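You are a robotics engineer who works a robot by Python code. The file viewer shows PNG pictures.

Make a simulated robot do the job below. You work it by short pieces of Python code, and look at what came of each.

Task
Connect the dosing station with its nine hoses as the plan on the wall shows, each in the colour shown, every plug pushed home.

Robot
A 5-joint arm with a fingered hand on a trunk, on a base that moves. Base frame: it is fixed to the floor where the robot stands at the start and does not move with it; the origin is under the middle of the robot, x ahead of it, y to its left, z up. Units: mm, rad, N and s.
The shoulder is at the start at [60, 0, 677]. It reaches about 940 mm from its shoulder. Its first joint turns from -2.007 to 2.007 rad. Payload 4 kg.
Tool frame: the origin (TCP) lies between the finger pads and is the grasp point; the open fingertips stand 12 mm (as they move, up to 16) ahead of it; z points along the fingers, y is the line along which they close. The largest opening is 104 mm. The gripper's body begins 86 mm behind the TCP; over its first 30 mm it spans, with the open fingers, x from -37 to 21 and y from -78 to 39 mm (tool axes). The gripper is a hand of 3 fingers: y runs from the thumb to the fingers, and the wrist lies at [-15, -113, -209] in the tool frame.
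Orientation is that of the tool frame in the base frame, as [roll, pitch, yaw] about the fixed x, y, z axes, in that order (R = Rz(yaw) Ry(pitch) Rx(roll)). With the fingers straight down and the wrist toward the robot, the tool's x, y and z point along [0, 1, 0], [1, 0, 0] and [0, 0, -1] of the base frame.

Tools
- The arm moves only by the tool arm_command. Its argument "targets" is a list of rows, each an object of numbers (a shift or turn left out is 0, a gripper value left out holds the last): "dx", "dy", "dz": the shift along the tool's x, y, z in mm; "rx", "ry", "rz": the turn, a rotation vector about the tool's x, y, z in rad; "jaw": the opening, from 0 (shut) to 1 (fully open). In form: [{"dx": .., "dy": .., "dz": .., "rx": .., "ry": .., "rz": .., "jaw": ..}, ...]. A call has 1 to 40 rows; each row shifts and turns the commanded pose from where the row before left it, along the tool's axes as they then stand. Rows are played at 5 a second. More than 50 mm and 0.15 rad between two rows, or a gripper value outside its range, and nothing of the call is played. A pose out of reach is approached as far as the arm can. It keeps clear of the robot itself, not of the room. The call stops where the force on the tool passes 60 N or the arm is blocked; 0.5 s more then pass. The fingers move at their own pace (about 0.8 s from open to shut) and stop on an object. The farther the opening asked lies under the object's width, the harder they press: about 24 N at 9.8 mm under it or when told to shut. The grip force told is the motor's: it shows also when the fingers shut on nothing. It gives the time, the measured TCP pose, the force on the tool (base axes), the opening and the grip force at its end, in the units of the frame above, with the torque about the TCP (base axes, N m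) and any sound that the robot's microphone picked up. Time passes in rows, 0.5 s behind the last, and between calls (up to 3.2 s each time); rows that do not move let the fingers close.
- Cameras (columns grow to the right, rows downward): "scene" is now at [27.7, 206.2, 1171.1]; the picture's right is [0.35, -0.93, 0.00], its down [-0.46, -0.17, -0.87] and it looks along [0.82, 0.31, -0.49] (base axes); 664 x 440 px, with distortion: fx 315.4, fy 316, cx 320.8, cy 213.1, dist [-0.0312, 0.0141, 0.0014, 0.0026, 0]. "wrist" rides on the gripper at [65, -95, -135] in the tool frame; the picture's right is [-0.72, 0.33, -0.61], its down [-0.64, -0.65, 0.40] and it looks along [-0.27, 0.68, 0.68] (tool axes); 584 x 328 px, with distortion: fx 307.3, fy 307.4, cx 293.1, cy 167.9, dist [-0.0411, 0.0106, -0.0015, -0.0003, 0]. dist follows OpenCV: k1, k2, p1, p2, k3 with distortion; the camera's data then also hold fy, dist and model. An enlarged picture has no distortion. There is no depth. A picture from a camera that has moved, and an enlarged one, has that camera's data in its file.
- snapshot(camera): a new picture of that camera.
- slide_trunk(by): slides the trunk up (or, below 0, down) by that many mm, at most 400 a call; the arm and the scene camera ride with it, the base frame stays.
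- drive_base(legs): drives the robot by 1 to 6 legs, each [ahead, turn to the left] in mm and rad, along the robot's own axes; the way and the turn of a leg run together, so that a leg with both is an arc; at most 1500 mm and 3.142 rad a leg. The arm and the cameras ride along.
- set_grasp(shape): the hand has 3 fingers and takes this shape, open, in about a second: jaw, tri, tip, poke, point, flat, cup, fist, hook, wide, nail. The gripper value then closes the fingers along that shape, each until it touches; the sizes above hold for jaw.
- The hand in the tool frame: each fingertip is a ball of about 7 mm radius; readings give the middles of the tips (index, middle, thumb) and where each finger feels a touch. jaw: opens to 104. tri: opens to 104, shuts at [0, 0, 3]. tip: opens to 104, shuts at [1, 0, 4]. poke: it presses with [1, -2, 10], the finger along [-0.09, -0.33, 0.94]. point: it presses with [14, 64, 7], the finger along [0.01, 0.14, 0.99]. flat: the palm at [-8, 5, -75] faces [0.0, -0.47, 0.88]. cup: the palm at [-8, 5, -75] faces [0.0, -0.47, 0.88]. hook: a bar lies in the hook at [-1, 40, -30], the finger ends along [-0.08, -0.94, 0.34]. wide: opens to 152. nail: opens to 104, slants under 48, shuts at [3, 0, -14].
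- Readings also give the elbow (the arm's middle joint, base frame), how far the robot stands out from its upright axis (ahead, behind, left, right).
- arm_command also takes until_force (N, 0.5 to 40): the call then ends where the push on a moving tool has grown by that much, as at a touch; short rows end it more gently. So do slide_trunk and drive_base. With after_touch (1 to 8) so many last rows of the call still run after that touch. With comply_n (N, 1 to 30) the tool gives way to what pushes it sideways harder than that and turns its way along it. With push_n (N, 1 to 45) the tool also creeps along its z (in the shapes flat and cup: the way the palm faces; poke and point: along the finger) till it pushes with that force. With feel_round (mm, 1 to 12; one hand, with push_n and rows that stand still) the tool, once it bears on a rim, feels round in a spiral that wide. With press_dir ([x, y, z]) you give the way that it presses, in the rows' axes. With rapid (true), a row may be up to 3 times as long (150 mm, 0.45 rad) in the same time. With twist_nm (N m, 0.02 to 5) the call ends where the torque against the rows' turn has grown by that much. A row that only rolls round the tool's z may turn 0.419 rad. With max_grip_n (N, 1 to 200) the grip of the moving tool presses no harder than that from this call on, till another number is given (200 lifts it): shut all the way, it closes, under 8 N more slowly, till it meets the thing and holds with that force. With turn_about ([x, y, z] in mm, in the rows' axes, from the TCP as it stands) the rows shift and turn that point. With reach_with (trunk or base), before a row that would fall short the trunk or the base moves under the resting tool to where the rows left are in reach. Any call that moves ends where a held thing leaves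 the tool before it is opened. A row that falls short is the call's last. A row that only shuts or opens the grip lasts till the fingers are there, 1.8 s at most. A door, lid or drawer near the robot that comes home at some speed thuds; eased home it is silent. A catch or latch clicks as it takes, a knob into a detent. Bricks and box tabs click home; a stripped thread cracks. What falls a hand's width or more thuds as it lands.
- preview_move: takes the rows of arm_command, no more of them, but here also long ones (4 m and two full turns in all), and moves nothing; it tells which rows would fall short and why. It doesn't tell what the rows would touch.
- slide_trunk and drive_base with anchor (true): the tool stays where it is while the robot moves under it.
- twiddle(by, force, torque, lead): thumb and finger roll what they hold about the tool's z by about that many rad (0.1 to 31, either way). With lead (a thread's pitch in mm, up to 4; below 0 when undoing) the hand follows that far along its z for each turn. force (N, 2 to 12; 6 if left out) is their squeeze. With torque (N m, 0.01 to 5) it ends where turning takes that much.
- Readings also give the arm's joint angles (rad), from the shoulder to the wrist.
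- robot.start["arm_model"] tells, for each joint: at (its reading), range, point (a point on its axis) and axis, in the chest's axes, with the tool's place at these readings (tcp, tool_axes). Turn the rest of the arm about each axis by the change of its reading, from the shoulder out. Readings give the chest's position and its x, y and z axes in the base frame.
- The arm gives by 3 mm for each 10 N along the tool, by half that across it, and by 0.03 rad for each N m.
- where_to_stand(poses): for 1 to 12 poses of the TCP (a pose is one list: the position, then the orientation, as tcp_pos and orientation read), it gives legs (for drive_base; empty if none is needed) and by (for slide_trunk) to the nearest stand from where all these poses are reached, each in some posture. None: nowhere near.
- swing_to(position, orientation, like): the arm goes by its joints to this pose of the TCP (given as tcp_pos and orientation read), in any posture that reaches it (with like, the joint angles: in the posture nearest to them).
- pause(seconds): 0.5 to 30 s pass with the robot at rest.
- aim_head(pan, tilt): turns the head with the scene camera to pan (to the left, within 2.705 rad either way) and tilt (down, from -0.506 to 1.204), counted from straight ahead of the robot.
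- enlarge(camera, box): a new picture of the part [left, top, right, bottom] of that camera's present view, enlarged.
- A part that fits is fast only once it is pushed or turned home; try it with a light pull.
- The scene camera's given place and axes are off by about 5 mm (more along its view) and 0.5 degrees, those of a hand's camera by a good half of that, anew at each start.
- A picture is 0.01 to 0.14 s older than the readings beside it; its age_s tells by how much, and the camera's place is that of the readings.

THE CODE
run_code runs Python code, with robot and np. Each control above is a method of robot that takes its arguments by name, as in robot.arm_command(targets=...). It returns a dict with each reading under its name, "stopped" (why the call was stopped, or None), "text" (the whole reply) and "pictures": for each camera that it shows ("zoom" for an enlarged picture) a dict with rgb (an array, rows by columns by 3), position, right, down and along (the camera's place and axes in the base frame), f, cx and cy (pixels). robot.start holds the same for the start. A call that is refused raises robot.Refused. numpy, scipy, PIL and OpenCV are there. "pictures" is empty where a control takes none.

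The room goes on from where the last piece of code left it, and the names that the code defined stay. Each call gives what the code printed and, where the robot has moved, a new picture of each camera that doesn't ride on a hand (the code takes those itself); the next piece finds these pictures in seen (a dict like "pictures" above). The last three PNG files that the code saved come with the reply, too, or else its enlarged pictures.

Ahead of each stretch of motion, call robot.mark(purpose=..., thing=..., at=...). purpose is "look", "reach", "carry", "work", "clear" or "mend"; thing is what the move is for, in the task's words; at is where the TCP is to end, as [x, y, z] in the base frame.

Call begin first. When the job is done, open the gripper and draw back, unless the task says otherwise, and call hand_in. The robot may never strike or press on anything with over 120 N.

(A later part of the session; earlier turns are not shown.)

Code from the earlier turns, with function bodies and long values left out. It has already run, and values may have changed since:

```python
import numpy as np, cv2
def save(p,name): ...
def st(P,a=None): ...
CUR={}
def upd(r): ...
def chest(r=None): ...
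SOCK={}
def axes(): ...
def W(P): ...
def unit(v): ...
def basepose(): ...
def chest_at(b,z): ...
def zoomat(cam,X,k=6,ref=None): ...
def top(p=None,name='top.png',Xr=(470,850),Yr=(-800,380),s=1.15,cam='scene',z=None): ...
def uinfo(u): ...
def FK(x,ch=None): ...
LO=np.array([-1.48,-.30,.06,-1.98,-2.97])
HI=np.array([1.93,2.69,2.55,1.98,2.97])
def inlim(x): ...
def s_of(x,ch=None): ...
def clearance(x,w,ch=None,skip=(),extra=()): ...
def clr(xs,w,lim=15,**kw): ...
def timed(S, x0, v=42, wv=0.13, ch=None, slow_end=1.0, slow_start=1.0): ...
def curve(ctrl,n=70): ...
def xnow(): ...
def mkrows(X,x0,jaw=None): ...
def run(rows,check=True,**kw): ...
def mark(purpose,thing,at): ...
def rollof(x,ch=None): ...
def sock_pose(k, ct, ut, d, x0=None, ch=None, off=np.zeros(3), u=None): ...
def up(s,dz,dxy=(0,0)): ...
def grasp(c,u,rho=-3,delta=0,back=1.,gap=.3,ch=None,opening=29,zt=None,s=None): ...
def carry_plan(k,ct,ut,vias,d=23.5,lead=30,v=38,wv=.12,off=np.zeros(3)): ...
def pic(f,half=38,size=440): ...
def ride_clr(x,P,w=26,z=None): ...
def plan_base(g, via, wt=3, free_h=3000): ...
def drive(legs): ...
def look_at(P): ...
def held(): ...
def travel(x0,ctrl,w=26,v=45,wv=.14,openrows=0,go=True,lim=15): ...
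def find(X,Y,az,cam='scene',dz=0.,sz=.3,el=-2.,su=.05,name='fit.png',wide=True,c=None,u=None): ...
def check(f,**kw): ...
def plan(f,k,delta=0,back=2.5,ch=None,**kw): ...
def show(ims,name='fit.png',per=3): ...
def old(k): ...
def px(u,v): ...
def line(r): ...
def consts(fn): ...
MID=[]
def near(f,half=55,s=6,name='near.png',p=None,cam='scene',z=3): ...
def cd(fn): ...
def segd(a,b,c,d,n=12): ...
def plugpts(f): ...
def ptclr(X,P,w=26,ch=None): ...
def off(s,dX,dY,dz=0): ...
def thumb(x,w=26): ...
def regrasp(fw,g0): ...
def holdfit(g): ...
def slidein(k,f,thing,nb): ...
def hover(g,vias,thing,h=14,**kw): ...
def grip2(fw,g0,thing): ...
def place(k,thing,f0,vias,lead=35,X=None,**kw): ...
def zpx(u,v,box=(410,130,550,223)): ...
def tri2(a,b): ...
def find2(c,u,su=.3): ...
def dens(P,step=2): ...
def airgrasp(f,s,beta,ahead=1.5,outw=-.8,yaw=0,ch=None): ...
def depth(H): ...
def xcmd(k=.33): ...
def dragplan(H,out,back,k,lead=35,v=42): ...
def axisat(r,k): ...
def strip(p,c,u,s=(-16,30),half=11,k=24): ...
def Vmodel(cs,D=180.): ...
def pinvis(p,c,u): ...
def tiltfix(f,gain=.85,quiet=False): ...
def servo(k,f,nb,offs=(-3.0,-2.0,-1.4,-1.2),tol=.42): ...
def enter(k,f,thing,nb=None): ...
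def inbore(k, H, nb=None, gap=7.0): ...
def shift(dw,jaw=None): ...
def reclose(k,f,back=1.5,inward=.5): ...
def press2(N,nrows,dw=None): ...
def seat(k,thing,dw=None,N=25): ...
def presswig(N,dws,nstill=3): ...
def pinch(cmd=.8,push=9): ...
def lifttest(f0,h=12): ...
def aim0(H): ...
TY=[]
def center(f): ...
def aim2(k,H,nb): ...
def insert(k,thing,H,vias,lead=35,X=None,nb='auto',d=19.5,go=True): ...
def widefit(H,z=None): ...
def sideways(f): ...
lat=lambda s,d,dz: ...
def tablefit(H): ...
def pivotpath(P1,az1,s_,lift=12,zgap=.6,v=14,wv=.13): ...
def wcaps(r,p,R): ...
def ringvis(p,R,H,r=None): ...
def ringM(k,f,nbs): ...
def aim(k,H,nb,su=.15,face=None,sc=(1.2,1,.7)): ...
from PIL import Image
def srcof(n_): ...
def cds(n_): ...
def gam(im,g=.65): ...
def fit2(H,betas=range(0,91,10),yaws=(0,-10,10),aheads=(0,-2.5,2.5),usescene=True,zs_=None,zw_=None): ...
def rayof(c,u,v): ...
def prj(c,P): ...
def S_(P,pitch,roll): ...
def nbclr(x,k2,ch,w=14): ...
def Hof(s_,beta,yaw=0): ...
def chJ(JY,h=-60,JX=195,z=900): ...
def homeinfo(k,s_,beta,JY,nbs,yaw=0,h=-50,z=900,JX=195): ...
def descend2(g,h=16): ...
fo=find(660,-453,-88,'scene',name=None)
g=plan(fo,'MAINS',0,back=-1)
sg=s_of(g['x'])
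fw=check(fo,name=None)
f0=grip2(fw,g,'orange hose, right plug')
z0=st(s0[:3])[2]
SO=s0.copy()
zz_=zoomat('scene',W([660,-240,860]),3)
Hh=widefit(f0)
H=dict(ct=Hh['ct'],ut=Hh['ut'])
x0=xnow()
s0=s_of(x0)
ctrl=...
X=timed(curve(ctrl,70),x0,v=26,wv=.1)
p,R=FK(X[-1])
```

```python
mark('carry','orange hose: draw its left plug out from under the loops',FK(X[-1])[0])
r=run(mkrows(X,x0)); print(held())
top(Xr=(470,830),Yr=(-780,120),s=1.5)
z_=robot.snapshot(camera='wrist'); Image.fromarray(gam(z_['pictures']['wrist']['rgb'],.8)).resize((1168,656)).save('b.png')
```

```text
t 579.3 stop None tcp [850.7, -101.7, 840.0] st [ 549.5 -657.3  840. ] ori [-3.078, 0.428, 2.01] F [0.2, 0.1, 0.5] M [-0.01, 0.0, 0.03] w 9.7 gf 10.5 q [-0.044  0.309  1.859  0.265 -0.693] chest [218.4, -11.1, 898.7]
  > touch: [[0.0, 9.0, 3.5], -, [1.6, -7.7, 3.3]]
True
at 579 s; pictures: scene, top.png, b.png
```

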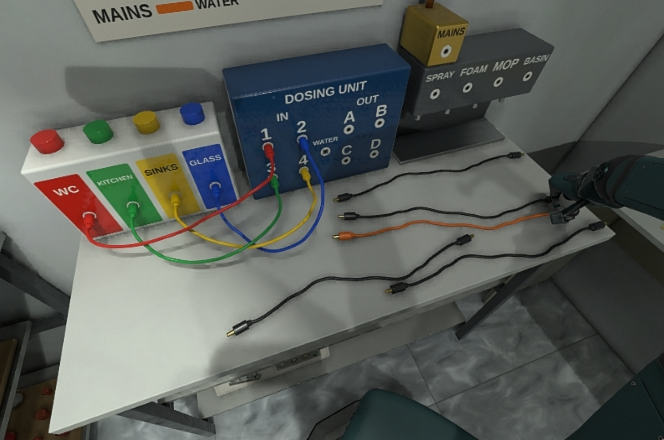

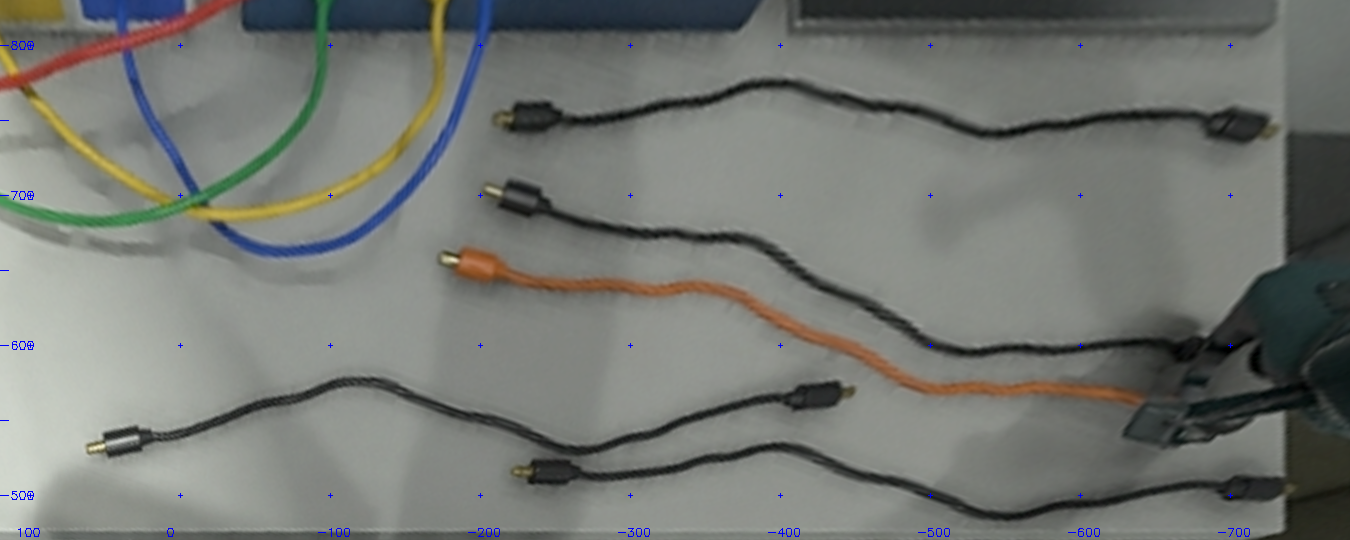

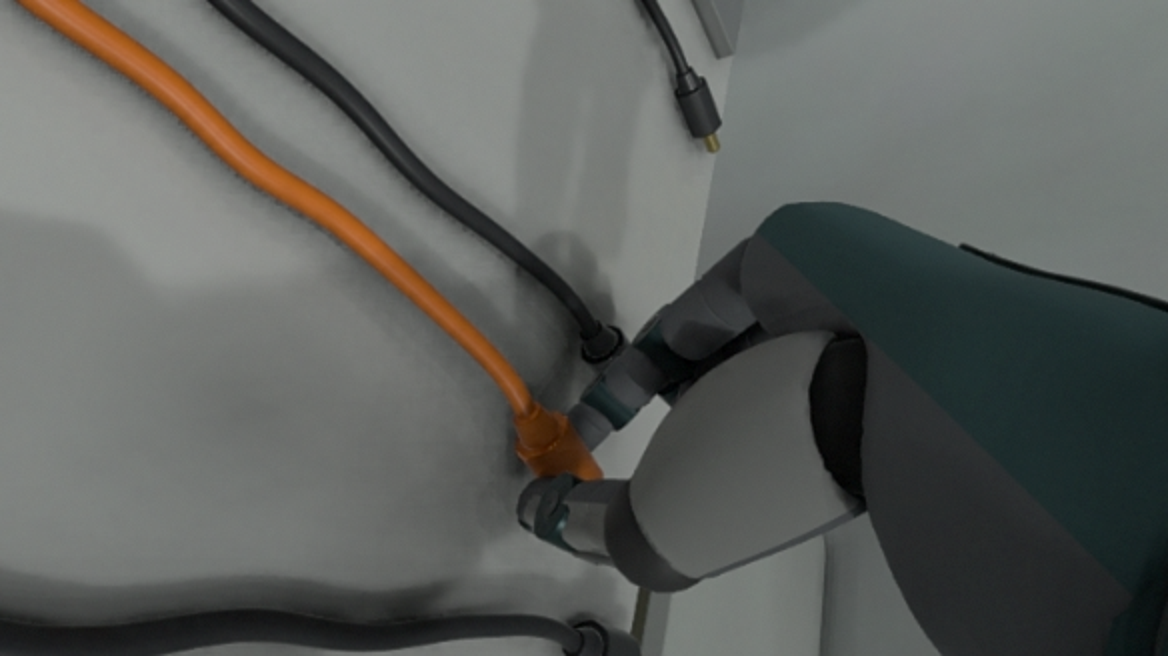

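```python
LP={}
for n_,(a_,b_,c_) in dict(k1=(751,-231,90),k2=(698,-226,77),o=(654,-198,79),k3=(536,38,101),k4=(515,-246,90)).items():
    LP[n_]=find(a_,b_,c_,'scene',name=None)
show([LP[n_]['im'] for n_ in LP])
TG=dict(k1='C',k2='D',o='WATER',k3='A',k4='B')
def evalstand(JX,JY,h,z,items,delta=0):
    ch=chJ(JY,h,JX,z); o=[]
    for n_,ff,k in items:
        g=grasp(ff['c'],ff['u'],delta=delta,gap=0,opening=26,back=-1,ch=ch); xs,e=sock_pose(k,g['ct'],g['ut'],0,ch=ch)
        c=clearance(xs,14,ch=ch,skip=('tip','ttip','tdist','dist')); dm=min((round(v[0]),str(v[1])) for v in c.values())
        o.append(f"{n_}: b{g['beta']:.0f}{'' if g['ok'] else '!G'} r{rollof(xs,ch):.0f}{'' if inlim(xs) and e<.1 else '!S'} {dm[0]}{dm[1][:2]}")
    return ' | '.join(o)
for JY in (-380,-430,-480,-530):
    for z in (900,):
        print(JY,z,evalstand(222,JY,-25,z,[(n_,LP[n_],TG[n_]) for n_ in LP]))
```

```text
plug [ 752.1 -233.3  829.7] az 92.4 el 1.4 [130] 0.9 shift [ 1.1 -2.3  0. ]
plug [ 697.8 -226.   829.7] az 69.5 el -3.8 [126] 0.84 shift [-0.2 -0.   0. ]
plug [ 653.6 -196.9  829.7] az 75.2 el -3.3 [144] 0.97 shift [-0.4  1.1  0. ]
plug [535.5  38.5 829.7] az 101.7 el -1.5 [79] 0.56 shift [-0.5  0.5 -0. ]
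plug [ 515.7 -245.9  829.7] az 89.2 el 0.9 [124] 0.86 shift [0.7 0.1 0. ]
-380 900 k1: b7 r38 -37ca | k2: b35 r44 10mi | o: b33 r49 9mi | k3: b37 r48 10mi | k4: b15!G r38 5mi
-430 900 k1: b11 r40 -35ca | k2: b42 r50 12mi | o: b40 r57 11mi | k3: b42 r55 11mi | k4: b22!G r41 7mi
-480 900 k1: b14 r42 -34ca | k2: b51 r61 13mi | o: b49 r70 13mi | k3: b47 r63 13mi | k4: b29!G r46 9mi
-530 900 k1: b18 r45 -25ca | k2: b64 r82!S 15pr | o: b61 r88!S 15mi | k3: b53 r74 14mi | k4: b37!G r54 10mi
at 579 s; pictures: fit.png
```

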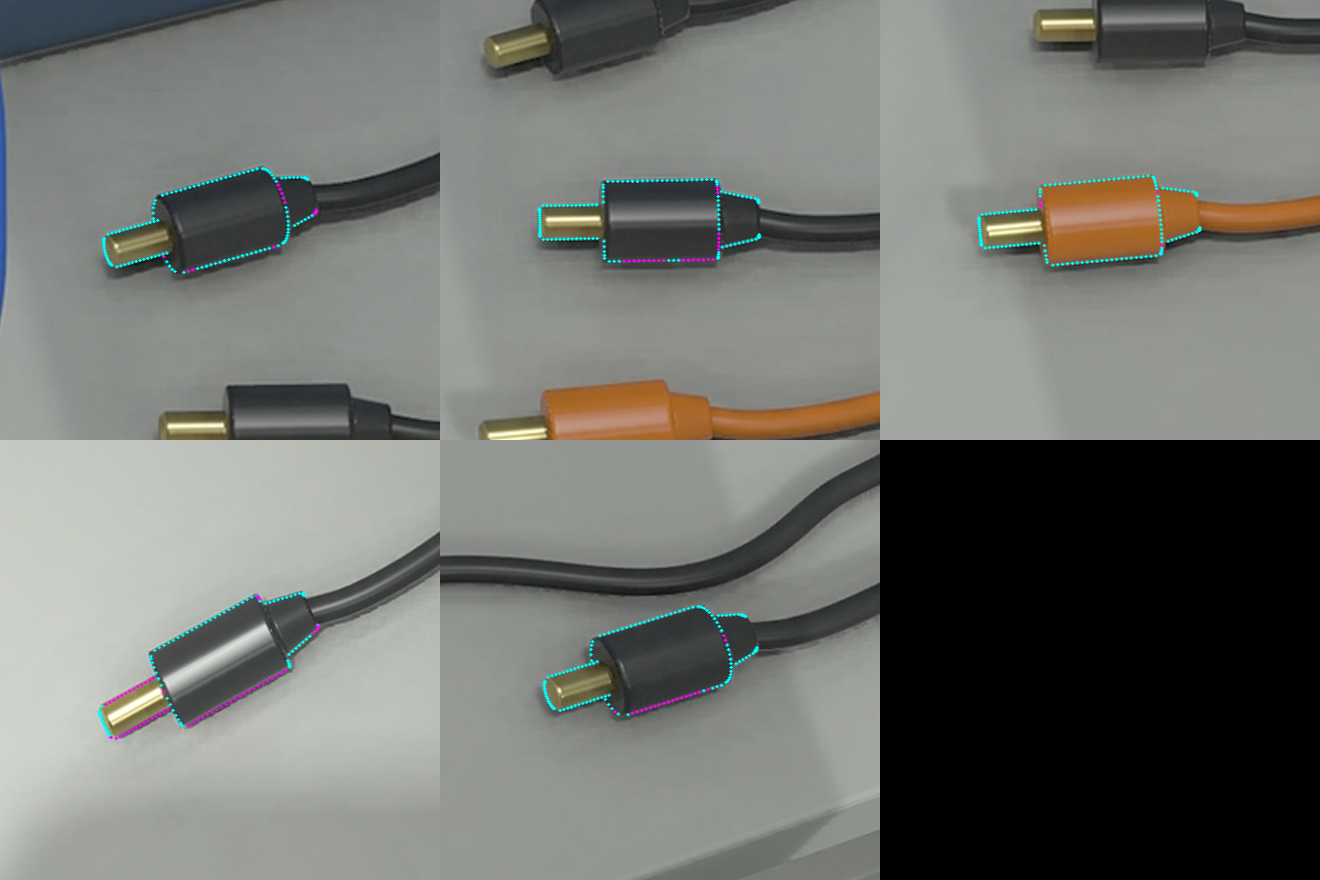

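```python
for JY in (-560,-600,-640):
    for dl in (0,-5):
        print(JY,dl,evalstand(222,JY,-35,900,[('k1',LP['k1'],'C'),('k1',LP['k1'],'D')],delta=dl))
for JX in (130,170,210):
  for JY in (-370,-420):
    for z in (900,1000):
        print(JX,JY,z,evalstand(JX,JY,-30,z,[(n_,LP[n_],TG[n_]) for n_ in ('k2','o','k3','k4')]))
print(cds('inlim'),LO,HI)
```

```text
-560 0 k1: b20 r47 -18ca | k1: b20 r45 -18ca
-560 -5 k1: b26 r50 -4ca | k1: b26 r47 -3ca
-600 0 k1: b24 r50 -10ca | k1: b24 r48 -8ca
-600 -5 k1: b29 r55 6ca | k1: b29 r51 8mi
-640 0 k1: b27 r54 -1ca | k1: b27 r51 6ca
-640 -5 k1: b33 r60 9mi | k1: b33 r56 9mi
130 -370 900 k2: b31 r42 9mi | o: b28 r45 8mi | k3: b27 r43 8mi | k4: b11 r38 4mi
130 -370 1000 k2: b31 r42 9mi | o: b28 r45 8mi | k3: b27 r43 8mi | k4: b11 r38 4mi
130 -420 900 k2: b37 r46 10mi | o: b34 r50 10mi | k3: b31 r47 9mi | k4: b16 r39 5mi
130 -420 1000 k2: b37 r46 10mi | o: b34 r50 10mi | k3: b31 r47 9mi | k4: b16 r39 5mi
170 -370 900 k2: b32 r42 9mi | o: b30 r46 9mi | k3: b30 r45 9mi | k4: b12 r38 4mi
170 -370 1000 k2: b32 r42 9mi | o: b30 r46 9mi | k3: b30 r45 9mi | k4: b12!G r38 4mi
170 -420 900 k2: b38 r47 11mi | o: b36 r52 10mi | k3: b35 r49 10mi | k4: b18 r40 6mi
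170 -420 1000 k2: b38 r47 11mi | o: b36 r52 10mi | k3: b35 r49 10mi | k4: b18!G r40 6mi
210 -370 900 k2: b33 r42 9mi | o: b31 r47 9mi | k3: b34 r47 10mi | k4: b13!G r38 4mi
210 -370 1000 k2: b33 r42 9mi | o: b31 r47 9mi | k3: b34 r47 10mi | k4: b13!G r38 4mi
210 -420 900 k2: b40 r48 11mi | o: b38 r54 11mi | k3: b39 r52 11mi | k4: b20!G r40 6mi
210 -420 1000 k2: b40 r48 11mi | o: b38 r54 11mi | k3: b39 r52 11mi | k4: b20!G r40 6mi
inlim: bool x LO > x HI < & .all C0 C1 return_value 

 [-1.48 -0.3   0.06 -1.98 -2.97] [1.93 2.69 2.55 1.98 2.97]
at 579 s; pictures: none, as the robot has not moved
```

```python
mark('carry','orange hose, right plug',up(s_of(xnow()),-5)[:3])
run(shift(W([0,0,-2.5]))+[shift(W([0,0,-2.5]))[0]],check=False,until_force=2)
mark('clear','orange hose, right plug',up(s_of(xnow()),40)[:3])
run([dict(jaw=26/104),dict()],check=False)
legs,P=plan_base([222,-612,np.radians(-35)],np.radians(-87))
ch2=chest_at(P[-1],chest()[0][2])
g=plan(LP['k1'],'C',-5,back=-1,ch=ch2); sg=s_of(g['x'],ch2)
x0=xnow(); s0=s_of(x0)
b=basepose(); J1=b[:2]+60*np.array([np.cos(b[2]),np.sin(b[2])]); a_=b[2]+np.radians(62)
Pt=[J1[0]+455*np.cos(a_),J1[1]+455*np.sin(a_),1000]
ctrl=[s0,up(s0,60),np.r_[W([600,-450,990]),.6*s0[3:]+.4*sg[3:]],np.r_[W(Pt),sg[3:]]]
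X=travel(x0,ctrl,go=False,lim=40); print(Pt,X[-1],ride_clr(X[-1],P))
for b_ in P[::4]: print(st(FK(X[-1],chest_at(b_,900))[0]).round(),end=' ')
```

```text
t 580.2 stop None tcp [852.0, -102.6, 834.8] st [ 549.8 -658.9  834.8] ori [-3.078, 0.428, 2.01] F [-1.0, -0.1, 0.2] M [-0.02, 0.01, 0.0] w 9.7 gf 10.6 q [-0.044  0.318  1.862  0.255 -0.695] chest [218.4, -11.1, 898.7]
  > touch: [[0.2, 9.9, 4.1], -, [1.7, -7.9, 2.8]]
t 581.7 stop None tcp [852.0, -102.5, 834.6] st [ 549.9 -658.8  834.6] ori [-3.078, 0.428, 2.01] F [0.3, -0.8, 0.0] M [0.03, 0.01, 0.01] w 27.5 gf 0.2 q [-0.044  0.318  1.862  0.255 -0.695] chest [218.4, -11.1, 898.7]
  > mean force: [0.21, -0.02, -0.1]
legs [[0.0, -0.6], [420.31, 0.0], [0.0, 0.91]] end [ 173. -578.] -35.0 X 151.0 173.0
grasp [-1.175  0.451  1.77   0.096  0.8  ] s 1.0 beta 30.4 True {'table': (-0.2, 'ttip', 0), 'unit': (10.6, 'prox', 0)} | home [-1.138  0.498  1.479  0.678  2.493] True roll 56.0 {'unit': (-2.0, 'ttip', 0)}
rows 17 lim False {'table': (9.2, 'tip', 0)}
[np.float64(636.807039969807), np.float64(-133.18866988130983), 1000] [-1.003 -0.288  2.147  0.458  0.8  ] {}
[ 637. -133. 1001.] [ 623. -277. 1001.] [ 567. -411. 1001.] [ 577. -620. 1001.] [ 588. -830. 1001.] [ 657. -622. 1001.] [ 627. -405. 1001.]
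at 582 s; pictures: scene
```

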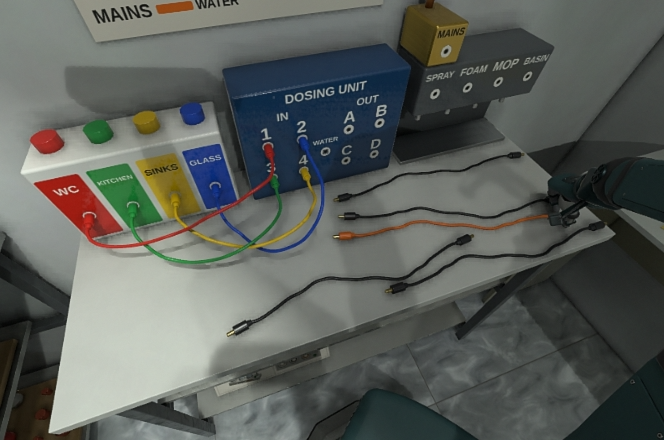

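```python
Pt=[J1[0]+472*np.cos(a_),J1[1]+472*np.sin(a_),1005]
ctrl=[s0,up(s0,60),np.r_[W([635,-450,990]),2.5,.6*s0[4]+.4*sg[4]],np.r_[W(Pt),2.45,sg[4]]]
X=travel(x0,ctrl,go=False,lim=40); print(X[:,1].min(),ride_clr(X[-1],P))
if all(inlim(x) for x in X):
    mark('reach','black hose for OUT C, left plug',sg[:3])
    travel(x0,ctrl,lim=0); drive(legs)
    upd(robot.aim_head(**look_at(W([680,-380,880]))))
```

```text
rows 18 lim True {'table': (8.6, 'tip', 0)}
-0.1856006337974921 {}
rows 18 lim True {}
t 585.9 stop None tcp [566.4, 355.1, 1008.2] st [ 655.8 -129.9 1008.2] ori [-3.023, -0.477, 1.745] F [0.6, 0.1, -0.3] M [-0.01, 0.0, 0.01] w 27.4 gf 0.1 q [-1.007 -0.175  1.969  0.649  0.799] chest [218.4, -11.1, 898.7]
t 592.6 stop None tcp [749.3, 146.1, 1007.2] st [ 645.6 -407.4 1007.2] ori [-3.021, -0.481, 2.044] F [-0.3, -0.8, 1.0] M [0.0, -0.03, 0.0] w 27.4 gf 0.0 q [-1.007 -0.175  1.97   0.649  0.805] chest [529.3, -308.2, 899.0]
base [ 174. -587.] -35.2 J1 [ 223. -622.]
at 594 s; pictures: scene
```

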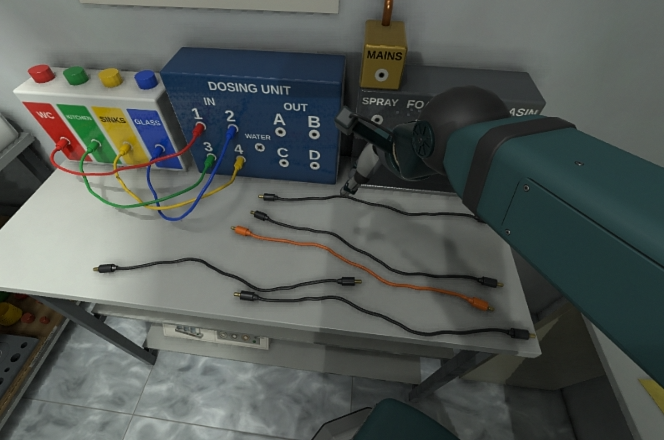

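```python
fs=find(752,-233,92,'scene',name=None)
g=plan(fs,'C',-4,back=-1)
r=hover(g,[((715,-290,930),.7)],'black hose for OUT C, left plug')
fw=check(fs,name=None); show([fs['im'],fw['im'],near(fw,half=40,s=5.5)])
```

```text
plug [ 752.8 -233.4  829.7] az 88.9 el -2.9 [136] 1.0 shift [ 0.8 -0.4  0. ]
grasp [-1.191  0.457  1.795  0.019  0.883] s 1.0 beta 39.1 True {'table': (-0.2, 'ttip', 0), 'unit': (10.8, 'prox', 0)} | home [-1.167  0.458  1.613  0.438  2.676] True roll 65.0 {'unit': (-2.0, 'ttip', 0)}
rows 10 lim True {'unit': (10.8, 'prox', 9), 'table': (13.8, 'ttip', 9)}
t 595.9 stop None tcp [708.1, 344.2, 847.2] st [ 751.4 -235.   847.2] ori [-3.139, -0.628, 2.238] F [-0.5, 0.0, 0.2] M [-0.01, 0.0, 0.03] w 27.4 gf 0.0 q [-1.192  0.433  1.782  0.059  0.881] chest [529.2, -308.0, 899.0]
plug [ 752.2 -234.9  829.7] az 89.7 el -2.5 [67] 1.0 shift [-0.6 -1.6  0. ]
at 596 s; pictures: scene, fit.png
```

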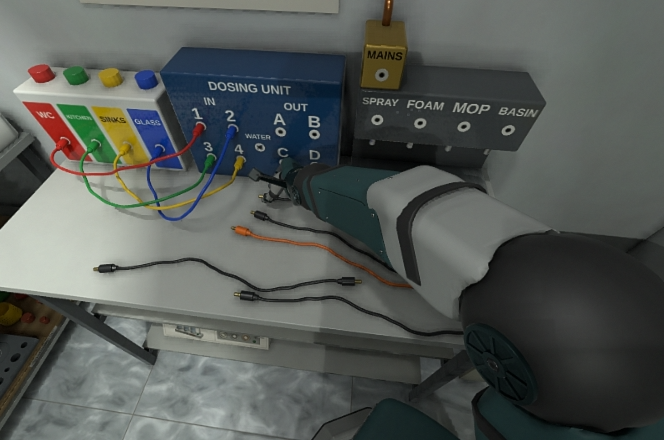

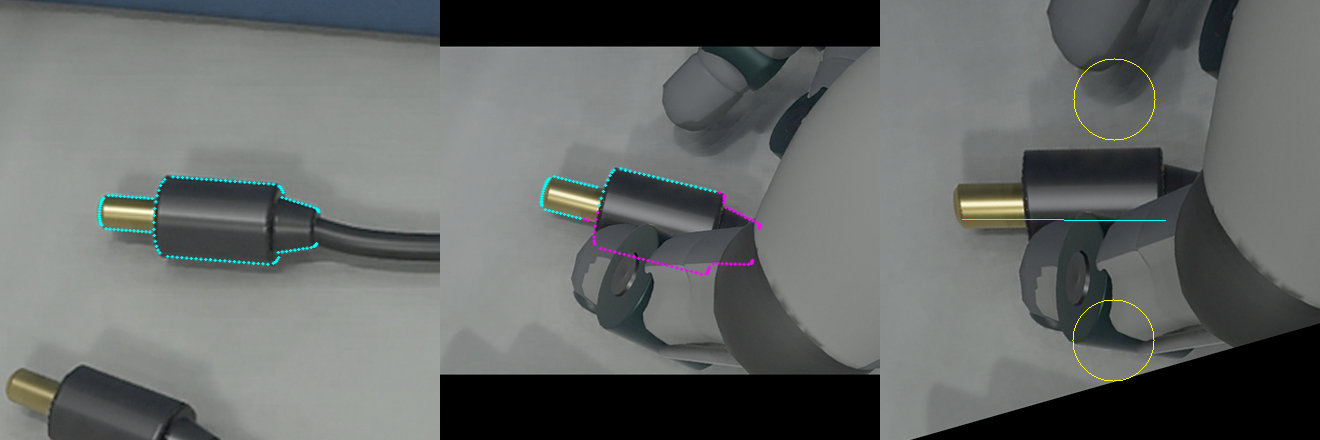

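```python
for dl in (0,2,4,6): g=plan(fw,'C',dl,back=-1)
print(cds('tablefit'))
```

```text
grasp [-1.193  0.467  1.731  0.14   0.757] s 1.0 beta 32.1 True {'table': (-0.2, 'ttip', 0), 'unit': (9.9, 'prox', 0)} | home [-1.159  0.496  1.497  0.629  2.54 ] True roll 58.0 {'unit': (-2.0, 'ttip', 0)}
grasp [-1.194  0.473  1.706  0.18   0.709] s 1.0 beta 29.8 True {'table': (-0.3, 'ttip', 0), 'unit': (9.5, 'prox', 0)} | home [-1.157  0.513  1.454  0.693  2.499] True roll 56.0 {'unit': (-2.0, 'ttip', 0)}
grasp [-1.195  0.48   1.682  0.216  0.663] s 1.0 beta 27.7 True {'table': (-0.4, 'ttip', 0), 'unit': (9.3, 'prox', 0)} | home [-1.155  0.53   1.412  0.753  2.462] True roll 54.0 {'unit': (-2.5, 'cam', 0)}
grasp [-1.197  0.487  1.66   0.249  0.617] s 1.0 beta 25.6 True {'table': (-0.4, 'ttip', 0), 'unit': (9.2, 'prox', 0)} | home [-1.153  0.548  1.37   0.81   2.428] True roll 53.0 {'unit': (-8.2, 'cam', 0)}
tablefit: pose C0 unpack_seque =>p, R; p, R H 'ct' [] @ + =>c; R H 'ut' [] @ =>u; st c C1 =>S; np .degrees np .arctan2 np .array axes C0 C1 u @ 1 0 build_list2 [] C0 C1 =>az; find S 0 [] S 1 [] az 'wrist' 0.04 None ('cam', 'su', 'name') C6 =>ft; ft 'pose' [] unpack_seque =>p, R; R .T ft 'c' [] p - @ ft 'ct' =>; R .T ft 'u' [] @ copy ft 'ut' =>; =>ut; unit np .cross ut build_list0 (0, 1, 0) list_extend C2 C1 =>n; n np .sign n 2 [] C1 *= =>n; np .array build_list0 (0.4, -0.5, 3.4) list_extend C1 =>tp; print '   ct' np .round ft 'ct' [] 1 C2 'beta' round np .degrees np .arcsin ut 2 [] C1 C1 1 C2 'yaw' round np .degrees np .arcsin ut 1 [] C1 C1 1 C2 'ahead' round tp, ft 'ct' [] - ut @ 1 C2 'outward' round ft 'ct' [] tp - n @ 2 C2 C10 ft return_value
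at 596 s; pictures: none, as the robot has not moved
```

```python
g=plan(fw,'C',1,back=-1); TH='black hose for OUT C'
f0=grip2(fw,g,TH+', left plug')
mark('carry',TH,SOCK['C']-30*axes()[0])
H1,m=lifttest(f0); print(m); show([f0['im'],H1['im']] if m<9 else [f0['im']])
```

```text
grasp [-1.193  0.47   1.718  0.161  0.733] s 1.0 beta 31.0 True {'table': (-0.3, 'ttip', 0), 'unit': (9.7, 'prox', 0)} | home [-1.158  0.504  1.476  0.661  2.519] True roll 57.0 {'unit': (-2.0, 'ttip', 0)}
t 597.5 stop None tcp [706.0, 344.0, 832.0] st [ 749.8 -233.7  832. ] ori [3.134, -0.502, 2.346] F [-0.8, 0.7, 0.7] M [0.0, 0.03, -0.03] w 27.5 gf 0.0 q [-1.197  0.468  1.726  0.147  0.735] chest [529.2, -308.1, 899.0]
  > touch: [-, -, [-5.0, -23.6, 10.0]]
   at touch [-2.   2.1 -1.2]
t 599.8 stop None tcp [705.9, 344.0, 832.1] st [ 749.7 -233.6  832.1] ori [3.132, -0.504, 2.347] F [-3.0, 0.0, 6.9] M [-0.04, 0.06, 0.03] w 10.6 gf 23.9 q [-1.199  0.468  1.731  0.138  0.737] chest [528.9, -308.6, 899.0]
  > mean force: [-0.93, -1.96, 7.38]
  > touch: [[-0.3, 7.2, 4.1], -, [2.2, -10.8, 3.5]]
   tips [0.5, 10.9, 4.0] [2.5, -15.7, 3.1] mid [-9.7, -3.4, -54.5]
plug [ 746.2 -234.6  829.7] az 88.5 el -2.5 [78] 1.0 shift [-3.  -1.9  0. ]
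   ct [-0.8 -1.3  2.8] beta 31.3 yaw 2.2 ahead 1.3 outward 0.09
t 600.7 stop None tcp [707.8, 343.1, 841.7] st [ 750.5 -235.6  841.7] ori [3.133, -0.5, 2.346] F [-0.2, -0.1, 0.3] M [0.03, -0.01, 0.04] w 10.7 gf 10.7 q [-1.196  0.452  1.721  0.168  0.733] chest [529.3, -308.1, 899.0]
  > touch: [[0.0, 6.8, 4.1], -, [-0.2, -10.2, 4.1]]
in hand [-1.52 -1.85  2.3 ] beta 30.9 yaw -2.5 az 93.3 el -2.3 inl [64] 0.88
   pin 13.00 (q 0.22 0.22) cos fit 0.044 by pin 0.045
   m [0.5 1.3] axis-tp 0.04 gf 10.7
0.890854829599693
at 601 s; pictures: scene, fit.png
```

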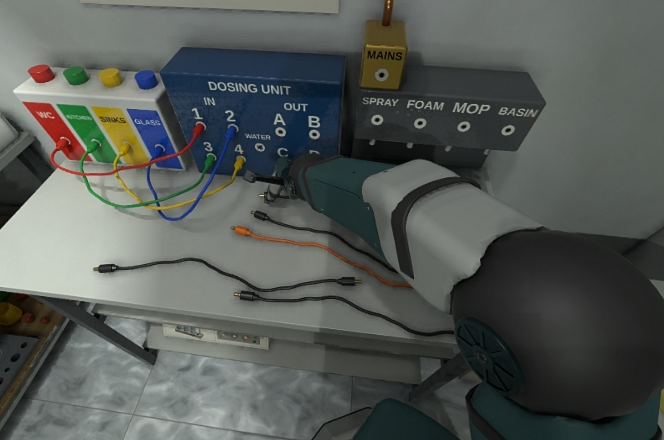

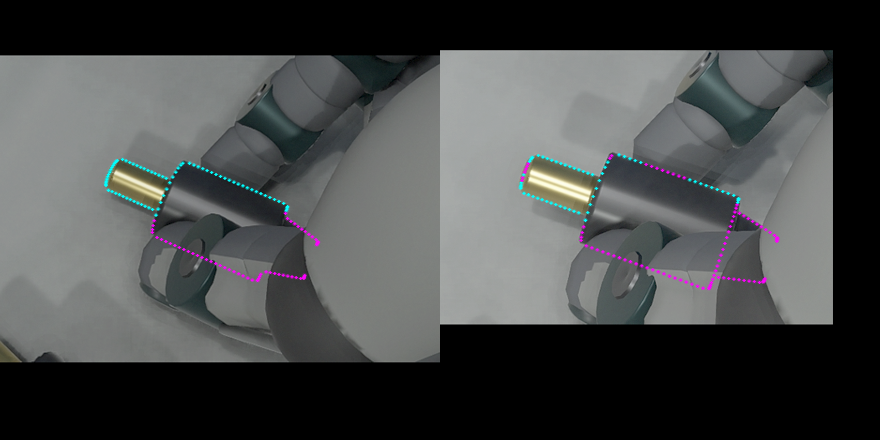

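```python
print(cds('depth'))
def mnow(H,n_=2):
    ut=H['ut']; n=unit(np.cross(ut,[0,1,0])); n*=np.sign(n[2]); o=[]
    for i in range(n_):
        upd(robot.pause(seconds=.5))
        if not held(): print('lost'); return None
        t=CUR['touch']; T_=np.array(CUR['fingertips']); o.append([(np.array(t[i])-T_[i])@n for i in (0,2)])
    print(np.round(o,1).tolist(),CUR['opening'] if 'opening' in CUR else '',np.round(T_,1).tolist()); return float(np.mean(o))
print(mnow(H1,3)); H1=aim0(H1); depth(H1)
```

```text
depth: H 'ut' [] =>ut; unit np .cross ut build_list0 (0, 1, 0) list_extend C2 C1 =>n; n np .sign n 2 [] C1 *= =>n; CUR 'touch' [] =>t; np .array CUR 'fingertips' [] C1 =>T_; (0, 2) get_iter i swap build_list0 swap get_iter for_iter =>i; float np .array t, i [] C1 T_, i [] - n @ C1 list_append jump_backwar end_for =>m; =>i; print '   m' np .round m 1 C2 'axis-tp' round float H 'ct' [] build_list0 (0.4, -0.5, 3.4) list_extend - n @ C1 2 C2 'gf' CUR 'gripper_force' [] C6 return_const swap swap =>i; reraise 


[[-0.2, 0.5], [-0.3, 0.1], [0.3, 0.7]]  [[1.3, 10.7, 4.3], [-7.9, -1.7, -58.8], [2.2, -15.0, 3.1]]
0.18706435987298878
in hand [-0.7  -1.23  2.64] beta 29.5 yaw 0.7 az 90.1 el -0.8 inl [56] 0.80
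   pin 12.82 (q 0.24 0.23) cos fit 0.056 by pin 0.064
   m [0.2 0.7] axis-tp -0.12 gf 10.8
at 603 s; pictures: scene, 994_zoom.png
```

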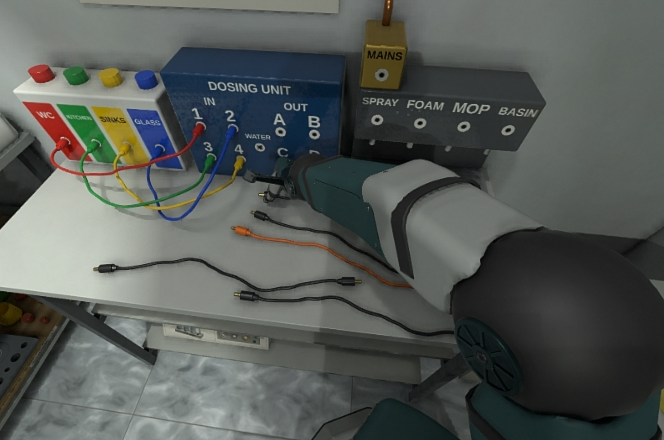

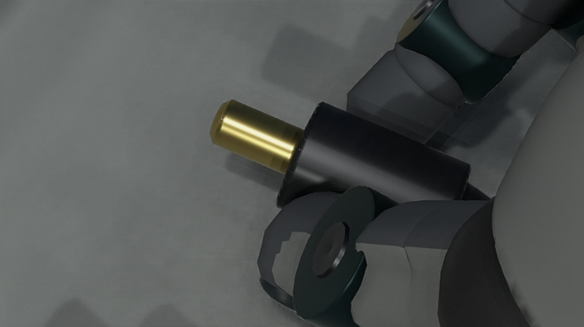

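```python
del TY[:]; center(H1)
XX=carry_plan('C',H1['ct'],H1['ut'],[((742,-240,875),.1),((715,-255,892),.6)],d=19.5,lead=30,v=30,wv=.135)
ok_=min([v[0] for v in clr(XX[1],14,20).values()]+[20])>3
if ok_:
    f,nb,ok=insert('C',TH,H1,None,X=XX); print(nb,ok,f['err']); show([pic(q_) for q_ in MID[-3:]])
```

```text
rows 18 lim True path {'table': (12.0, 'ttip', 0), 'unit': (15.9, 'prox', 0)} pin gap 6.3 home {'unit': (1.9, 'ttip', 0)} roll 56.0 q [-1.16   0.503  1.479  0.67   2.49 ]
visible {'WATER': (0.5, 181, 0.23), 'A': (0.72, 117, 0.36), 'B': (1.0, 88, 0.48), 'C': (0.89, 184, 0.23), 'D': (1.0, 167, 0.25)}
t 607.0 stop None tcp [747.3, 346.0, 880.0] st [ 781.2 -260.5  880. ] ori [-2.083, -0.285, 0.318] F [-0.5, 0.0, -0.2] M [0.04, 0.0, 0.03] w 13.0 gf 11.0 q [-1.178  0.456  1.557  0.632  2.51 ] chest [529.3, -308.0, 899.0]
  > touch: [[-0.1, 7.3, 3.7], -, [1.0, -9.2, 4.2]]
in hand [-0.95 -1.7   1.94] beta 39.4 yaw -2.3 az 10.0 el -2.7 inl [69] 1.00 | ring [-1.8 -0.1 -0.6] 75/90 | tip-ring [-6.8  5.8 -1.3]
   pin 11.48 (q 0.06 0.26) cos fit 0.172 by pin 0.194
   -> az 10.0 el -2.7 slid 0.0 tip-ring [-6.8  5.8 -1.3] m 1.5
t 608.7 stop None tcp [751.8, 345.0, 880.0] st [ 783.8 -264.3  880. ] ori [-1.959, -0.243, 0.135] F [-0.1, -0.7, -0.2] M [0.02, -0.01, 0.01] w 13.0 gf 10.7 q [-1.182  0.426  1.644  0.487  2.691] chest [529.3, -308.0, 899.0]
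  > touch: [[0.8, 7.1, 4.4], -, [1.5, -8.5, 5.0]]
in hand [-1.48 -2.3   1.67] beta 44.4 yaw -5.4 az 7.3 el -0.1 inl [59] 0.87 | ring [ 0.6 -0.2 -1.5] 57/84 | tip-ring [-3.9  1.9  1.4]
   pin 10.20 (q 0.10 0.11) cos fit 0.215 by pin 0.305
   -> az 7.3 el -0.1 slid 0.3 tip-ring [-3.8  2.1  1.1] m 1.6
t 610.4 stop stopped in row 1: the held thing left the tool; the commanded pose is now the measured one tcp [751.7, 345.4, 879.7] st [ 784.  -264.   879.7] ori [-1.957, -0.243, 0.134] F [0.4, 0.2, -0.9] M [-0.01, -0.03, 0.01] w 0.1 gf 2.2 q [-1.182  0.426  1.644  0.485  2.69 ] chest [529.2, -308.1, 899.0]
  > stopped in row 1: the held thing left the tool; the commanded pose is now the measured one
in hand [-0.57 -1.99  2.54] beta 38.0 yaw -9.3 az 3.3 el 6.2 inl [22] 0.35 | ring [ 0.5 -0.2 -1.5] 77/78 | tip-ring [-2.3  0.3  3.6]
   pin 12.64 (q 0.08 0.09) cos fit 0.093 by pin 0.082
STOP BEFORE THE BORE
C False [-2.331  0.273  3.622]
at 610 s; pictures: scene, fit.png
```

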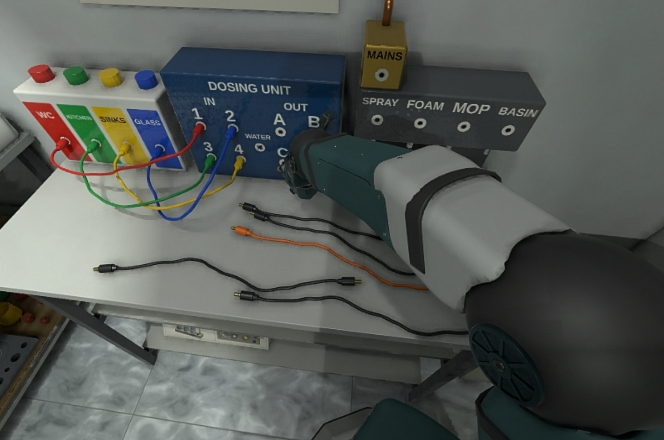

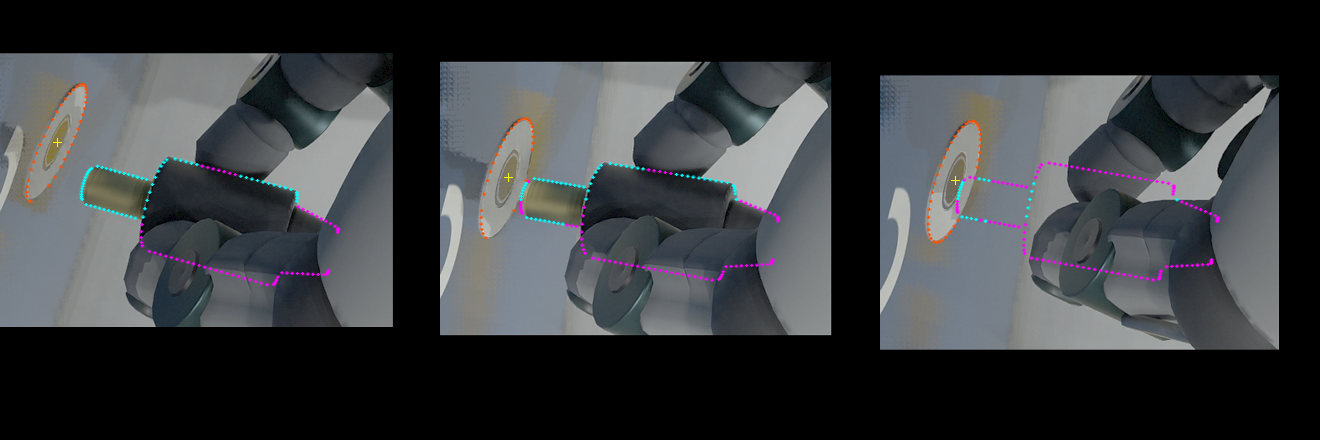

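```python
print(px(247,207).round(),px(259,214).round())
top(Xr=(470,830),Yr=(-780,120),s=1.5)
zz_=zoomat('scene',W([710,-235,830]),6); save(gam(zz_['rgb'],.8),'b.png')
z_=robot.snapshot(camera='wrist'); Image.fromarray(gam(z_['pictures']['wrist']['rgb'],.8)).resize((1168,656)).save('c.png')
```

```text
[ 717. -192.  830.] [ 701. -223.  830.]
at 610 s; pictures: top.png, b.png, c.png
```

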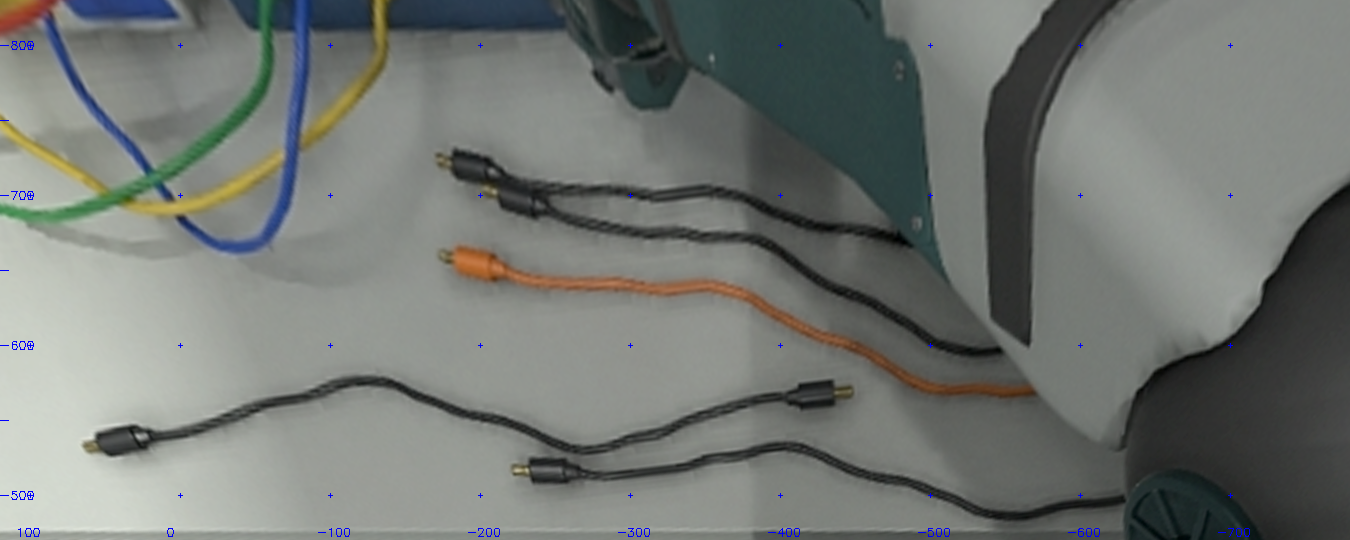

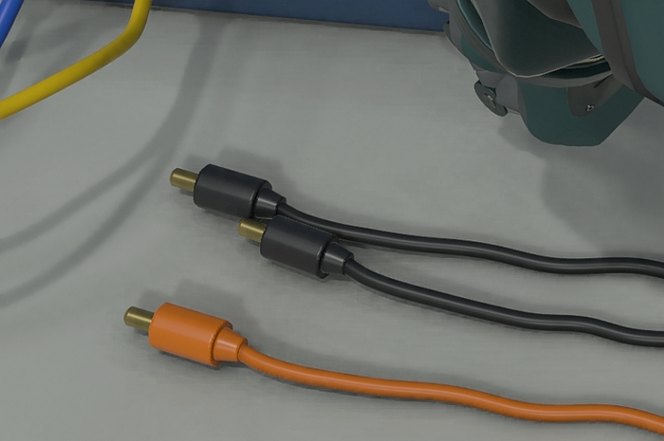

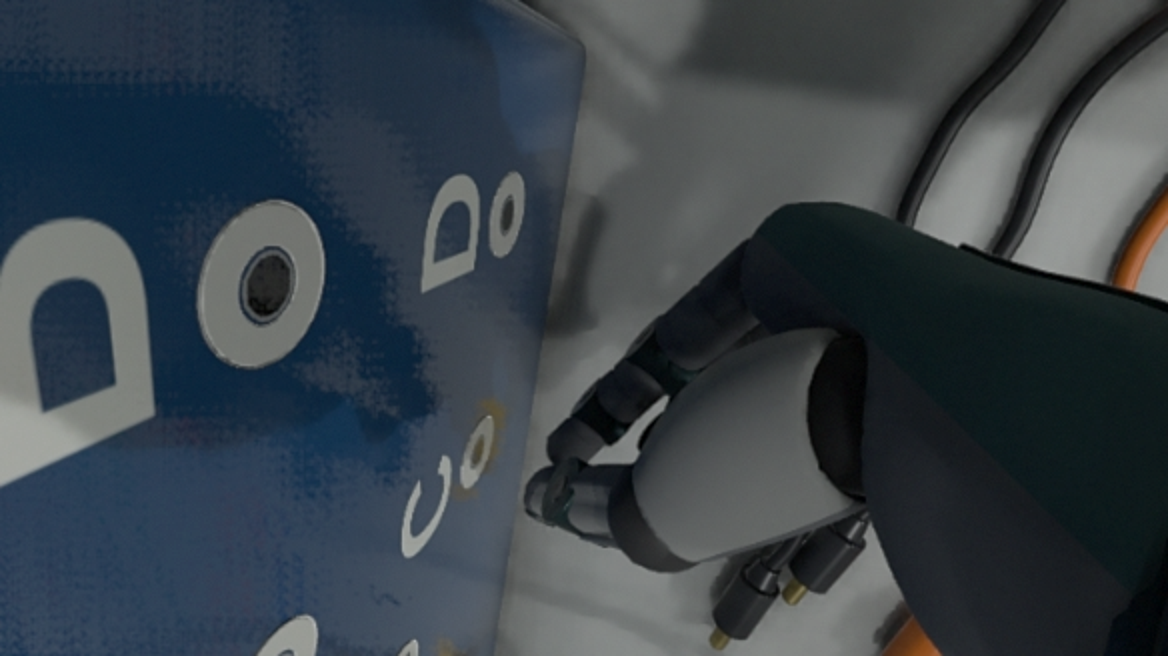

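```python
LP['k1']=find(719,-193,72,'scene',name=None); LP['k2']=find(698,-226,70,'scene',name=None); LP['o']=find(654,-197,75,'scene',name=None); LP['k3']=find(536,38,101,'scene',name=None); LP['k4']=find(516,-246,89,'scene',name=None)
show([LP[n_]['im'] for n_ in LP])
def evalstand(JX,JY,h,z,items,delta=0,rho=0):
    ch=chJ(JY,h,JX,z); o=[]
    for n_,ff,k in items:
        g=grasp(ff['c'],ff['u'],delta=delta,rho=rho,gap=0,opening=26,back=-1,ch=ch); xs,e=sock_pose(k,g['ct'],g['ut'],-2,ch=ch)
        c=clearance(xs,14,ch=ch,skip=('tip','ttip','tdist','dist','mid')); dm=min((round(v[0]),str(v[1])) for v in c.values())
        o.append(f"{n_}: b{g['beta']:.0f}{'' if g['ok'] else '!G'} r{rollof(xs,ch):.0f}{'' if inlim(xs) and e<.1 else '!S'} {dm[0]}{dm[1][:2]}")
    return ' | '.join(o)
for JX in (150,190):
  for JY in (-300,-330,-360,-390):
    print(JX,JY,evalstand(JX,JY,-30,900,[(n_,LP[n_],TG[n_]) for n_ in LP],rho=-2))
```

```text
plug [ 718.5 -194.7  829.7] az 75.7 el -2.5 [132] 0.9 shift [-0.5 -1.7 -0. ]
plug [ 697.3 -225.6  829.7] az 71.8 el -3.5 [117] 0.8 shift [-0.7  0.4  0. ]
plug [ 654.5 -196.9  829.7] az 76.1 el -2.5 [141] 0.96 shift [0.5 0.1 0. ]
plug [536.5  38.5 829.7] az 101.2 el -1.2 [123] 0.85 shift [0.5 0.5 0. ]
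plug [ 516.3 -245.9  829.7] az 87.7 el -2.5 [133] 0.98 shift [0.3 0.1 0. ]
150 -300 k1: b19 r39 -24ca | k2: b21 r37 -19ca | o: b20 r40 7tp | k3: b22 r39 8tp | k4: b8 r37 0th
150 -330 k1: b22 r40 -17ca | k2: b24 r38 -11ca | o: b22 r42 8tp | k3: b25 r41 8tp | k4: b11 r37 3th
150 -360 k1: b24 r42 -10ca | k2: b27 r40 -3ca | o: b25 r44 9tp | k3: b27 r43 9tp | k4: b14 r38 5tp
150 -390 k1: b27 r44 -2ca | k2: b30 r42 5ca | o: b28 r46 10tp | k3: b30 r45 10tp | k4: b17 r39 6tp
190 -300 k1: b20 r39 -22ca | k2: b21 r37 -18ca | o: b20 r40 7tp | k3: b25 r40 8tp | k4: b8!G r37 1th
190 -330 k1: b22 r40 -15ca | k2: b24 r38 -10ca | o: b23 r42 8tp | k3: b28 r42 9tp | k4: b12!G r37 4pr
190 -360 k1: b25 r42 -7ca | k2: b27 r40 -1ca | o: b26 r44 9tp | k3: b30 r44 10tp | k4: b15!G r38 5tp
190 -390 k1: b28 r44 1ca | k2: b31 r42 8ca | o: b30 r47 10tp | k3: b33 r47 11tp | k4: b19!G r39 6tp
at 610 s; pictures: fit.png
```

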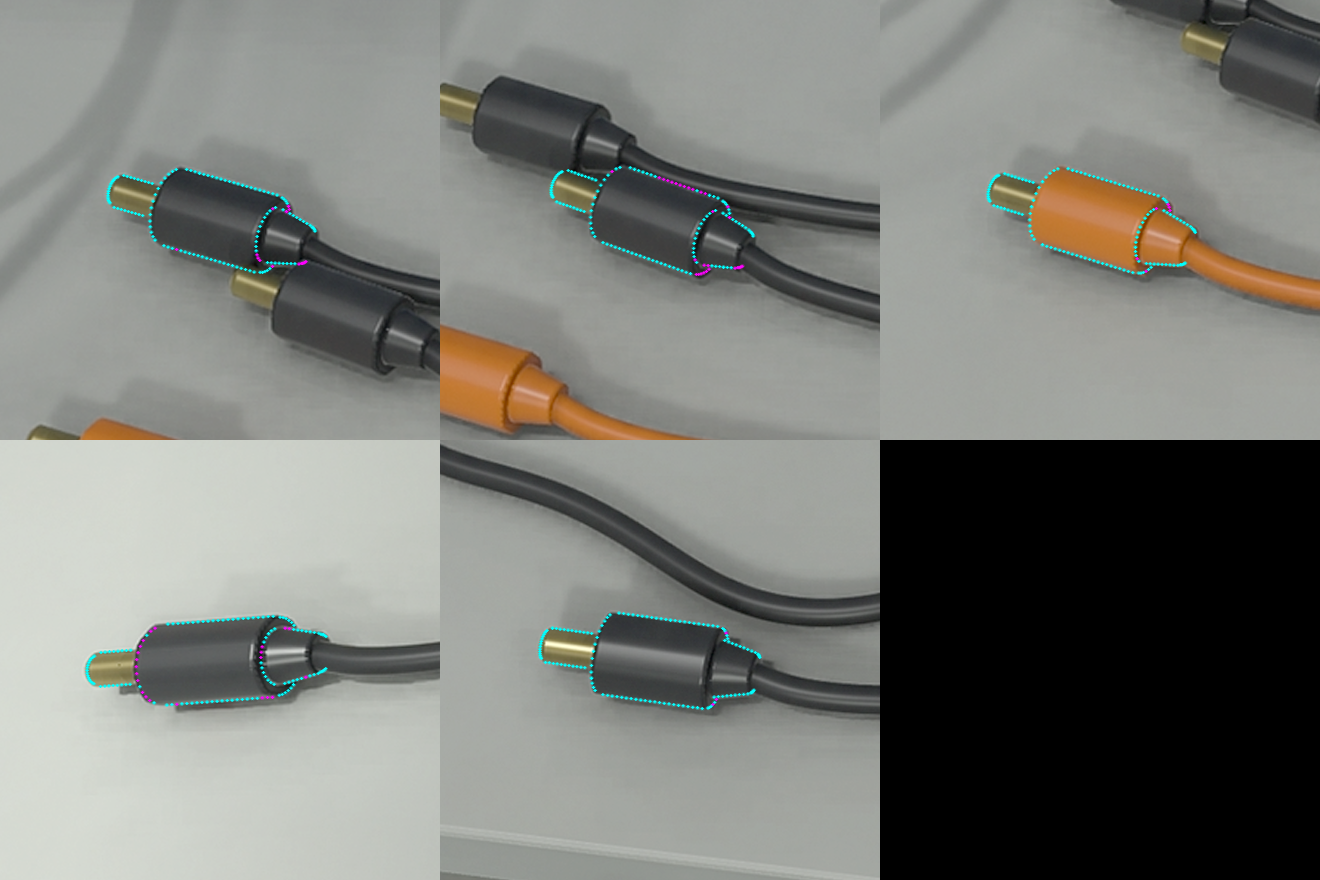

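```python
legs,P=plan_base([162,-388,np.radians(-30)],np.radians(-76))
ch2=chest_at(P[-1],chest()[0][2])
g=plan(LP['k1'],'C',-3,back=-1,ch=ch2,rho=-2); sg=s_of(g['x'],ch2)
x0=xnow(); s0=s_of(x0)
b=basepose(); J1=b[:2]+60*np.array([np.cos(b[2]),np.sin(b[2])]); a_=b[2]+np.radians(54)
Pt=[J1[0]+470*np.cos(a_),J1[1]+470*np.sin(a_),985]
ctrl=[s0,off(s0,-45,-10,25),np.r_[W(Pt),2.45,sg[4]]]
X=travel(x0,ctrl,go=False,lim=25); print(Pt,X[-1],X[:,1].min(),ride_clr(X[-1],P))
for b_ in P[::4]: print(st(FK(X[-1],chest_at(b_,900))[0]).round(),end=' ')
if all(inlim(x) for x in X) and min([v[0] for v in clr(X,26,20).values()]+[20])>5:
    mark('mend','black hose for OUT C, left plug',sg[:3])
    travel(x0,ctrl,lim=0); drive(legs)
    upd(robot.aim_head(**look_at(W([680,-330,880]))))
```

```text
legs [[0.0, -0.68], [-237.87, 0.0], [0.0, 0.78]] end [ 110. -358.] -30.0 X 110.0 174.0
grasp [-0.797  0.31   1.946  0.128  0.748] s 1.0 beta 30.4 True {'table': (1.0, 'ttip', 0)} | home [-0.681  0.469  1.489  0.762  2.081] True roll 45.0 {'unit': (-2.0, 'ttip', 0)}
rows 17 lim True {'unit': (22.0, 'ttip', 0)}
[np.float64(668.1416270430155), np.float64(-471.18187192865764), 985] [-0.868 -0.169  2.024  0.595  0.748] -0.16896886901040717 {}
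[ 668. -471.  986.] [ 678. -643.  986.] [ 631. -809.  986.] [ 599. -694.  986.] [ 567. -580.  986.] [ 617. -391.  986.] [ 591. -197.  986.] rows 17 lim True {}
t 614.2 stop None tcp [810.0, 113.8, 984.1] st [ 667.6 -472.5  984.1] ori [-3.04, -0.451, 1.955] F [0.2, -0.3, 0.1] M [0.0, 0.0, 0.01] w 25.7 gf 0.0 q [-0.869 -0.171  2.026  0.595  0.752] chest [529.2, -308.2, 899.0]
t 619.7 stop None tcp [572.2, 257.1, 984.7] st [ 592.8 -205.2  984.7] ori [-3.04, -0.451, 2.027] F [-0.9, 0.6, -0.2] M [0.0, 0.02, -0.05] w 25.7 gf 0.0 q [-0.867 -0.171  2.026  0.595  0.752] chest [325.0, -185.6, 897.7]
base [ 109. -358.] -31.0 J1 [ 161. -389.]
at 621 s; pictures: scene
```

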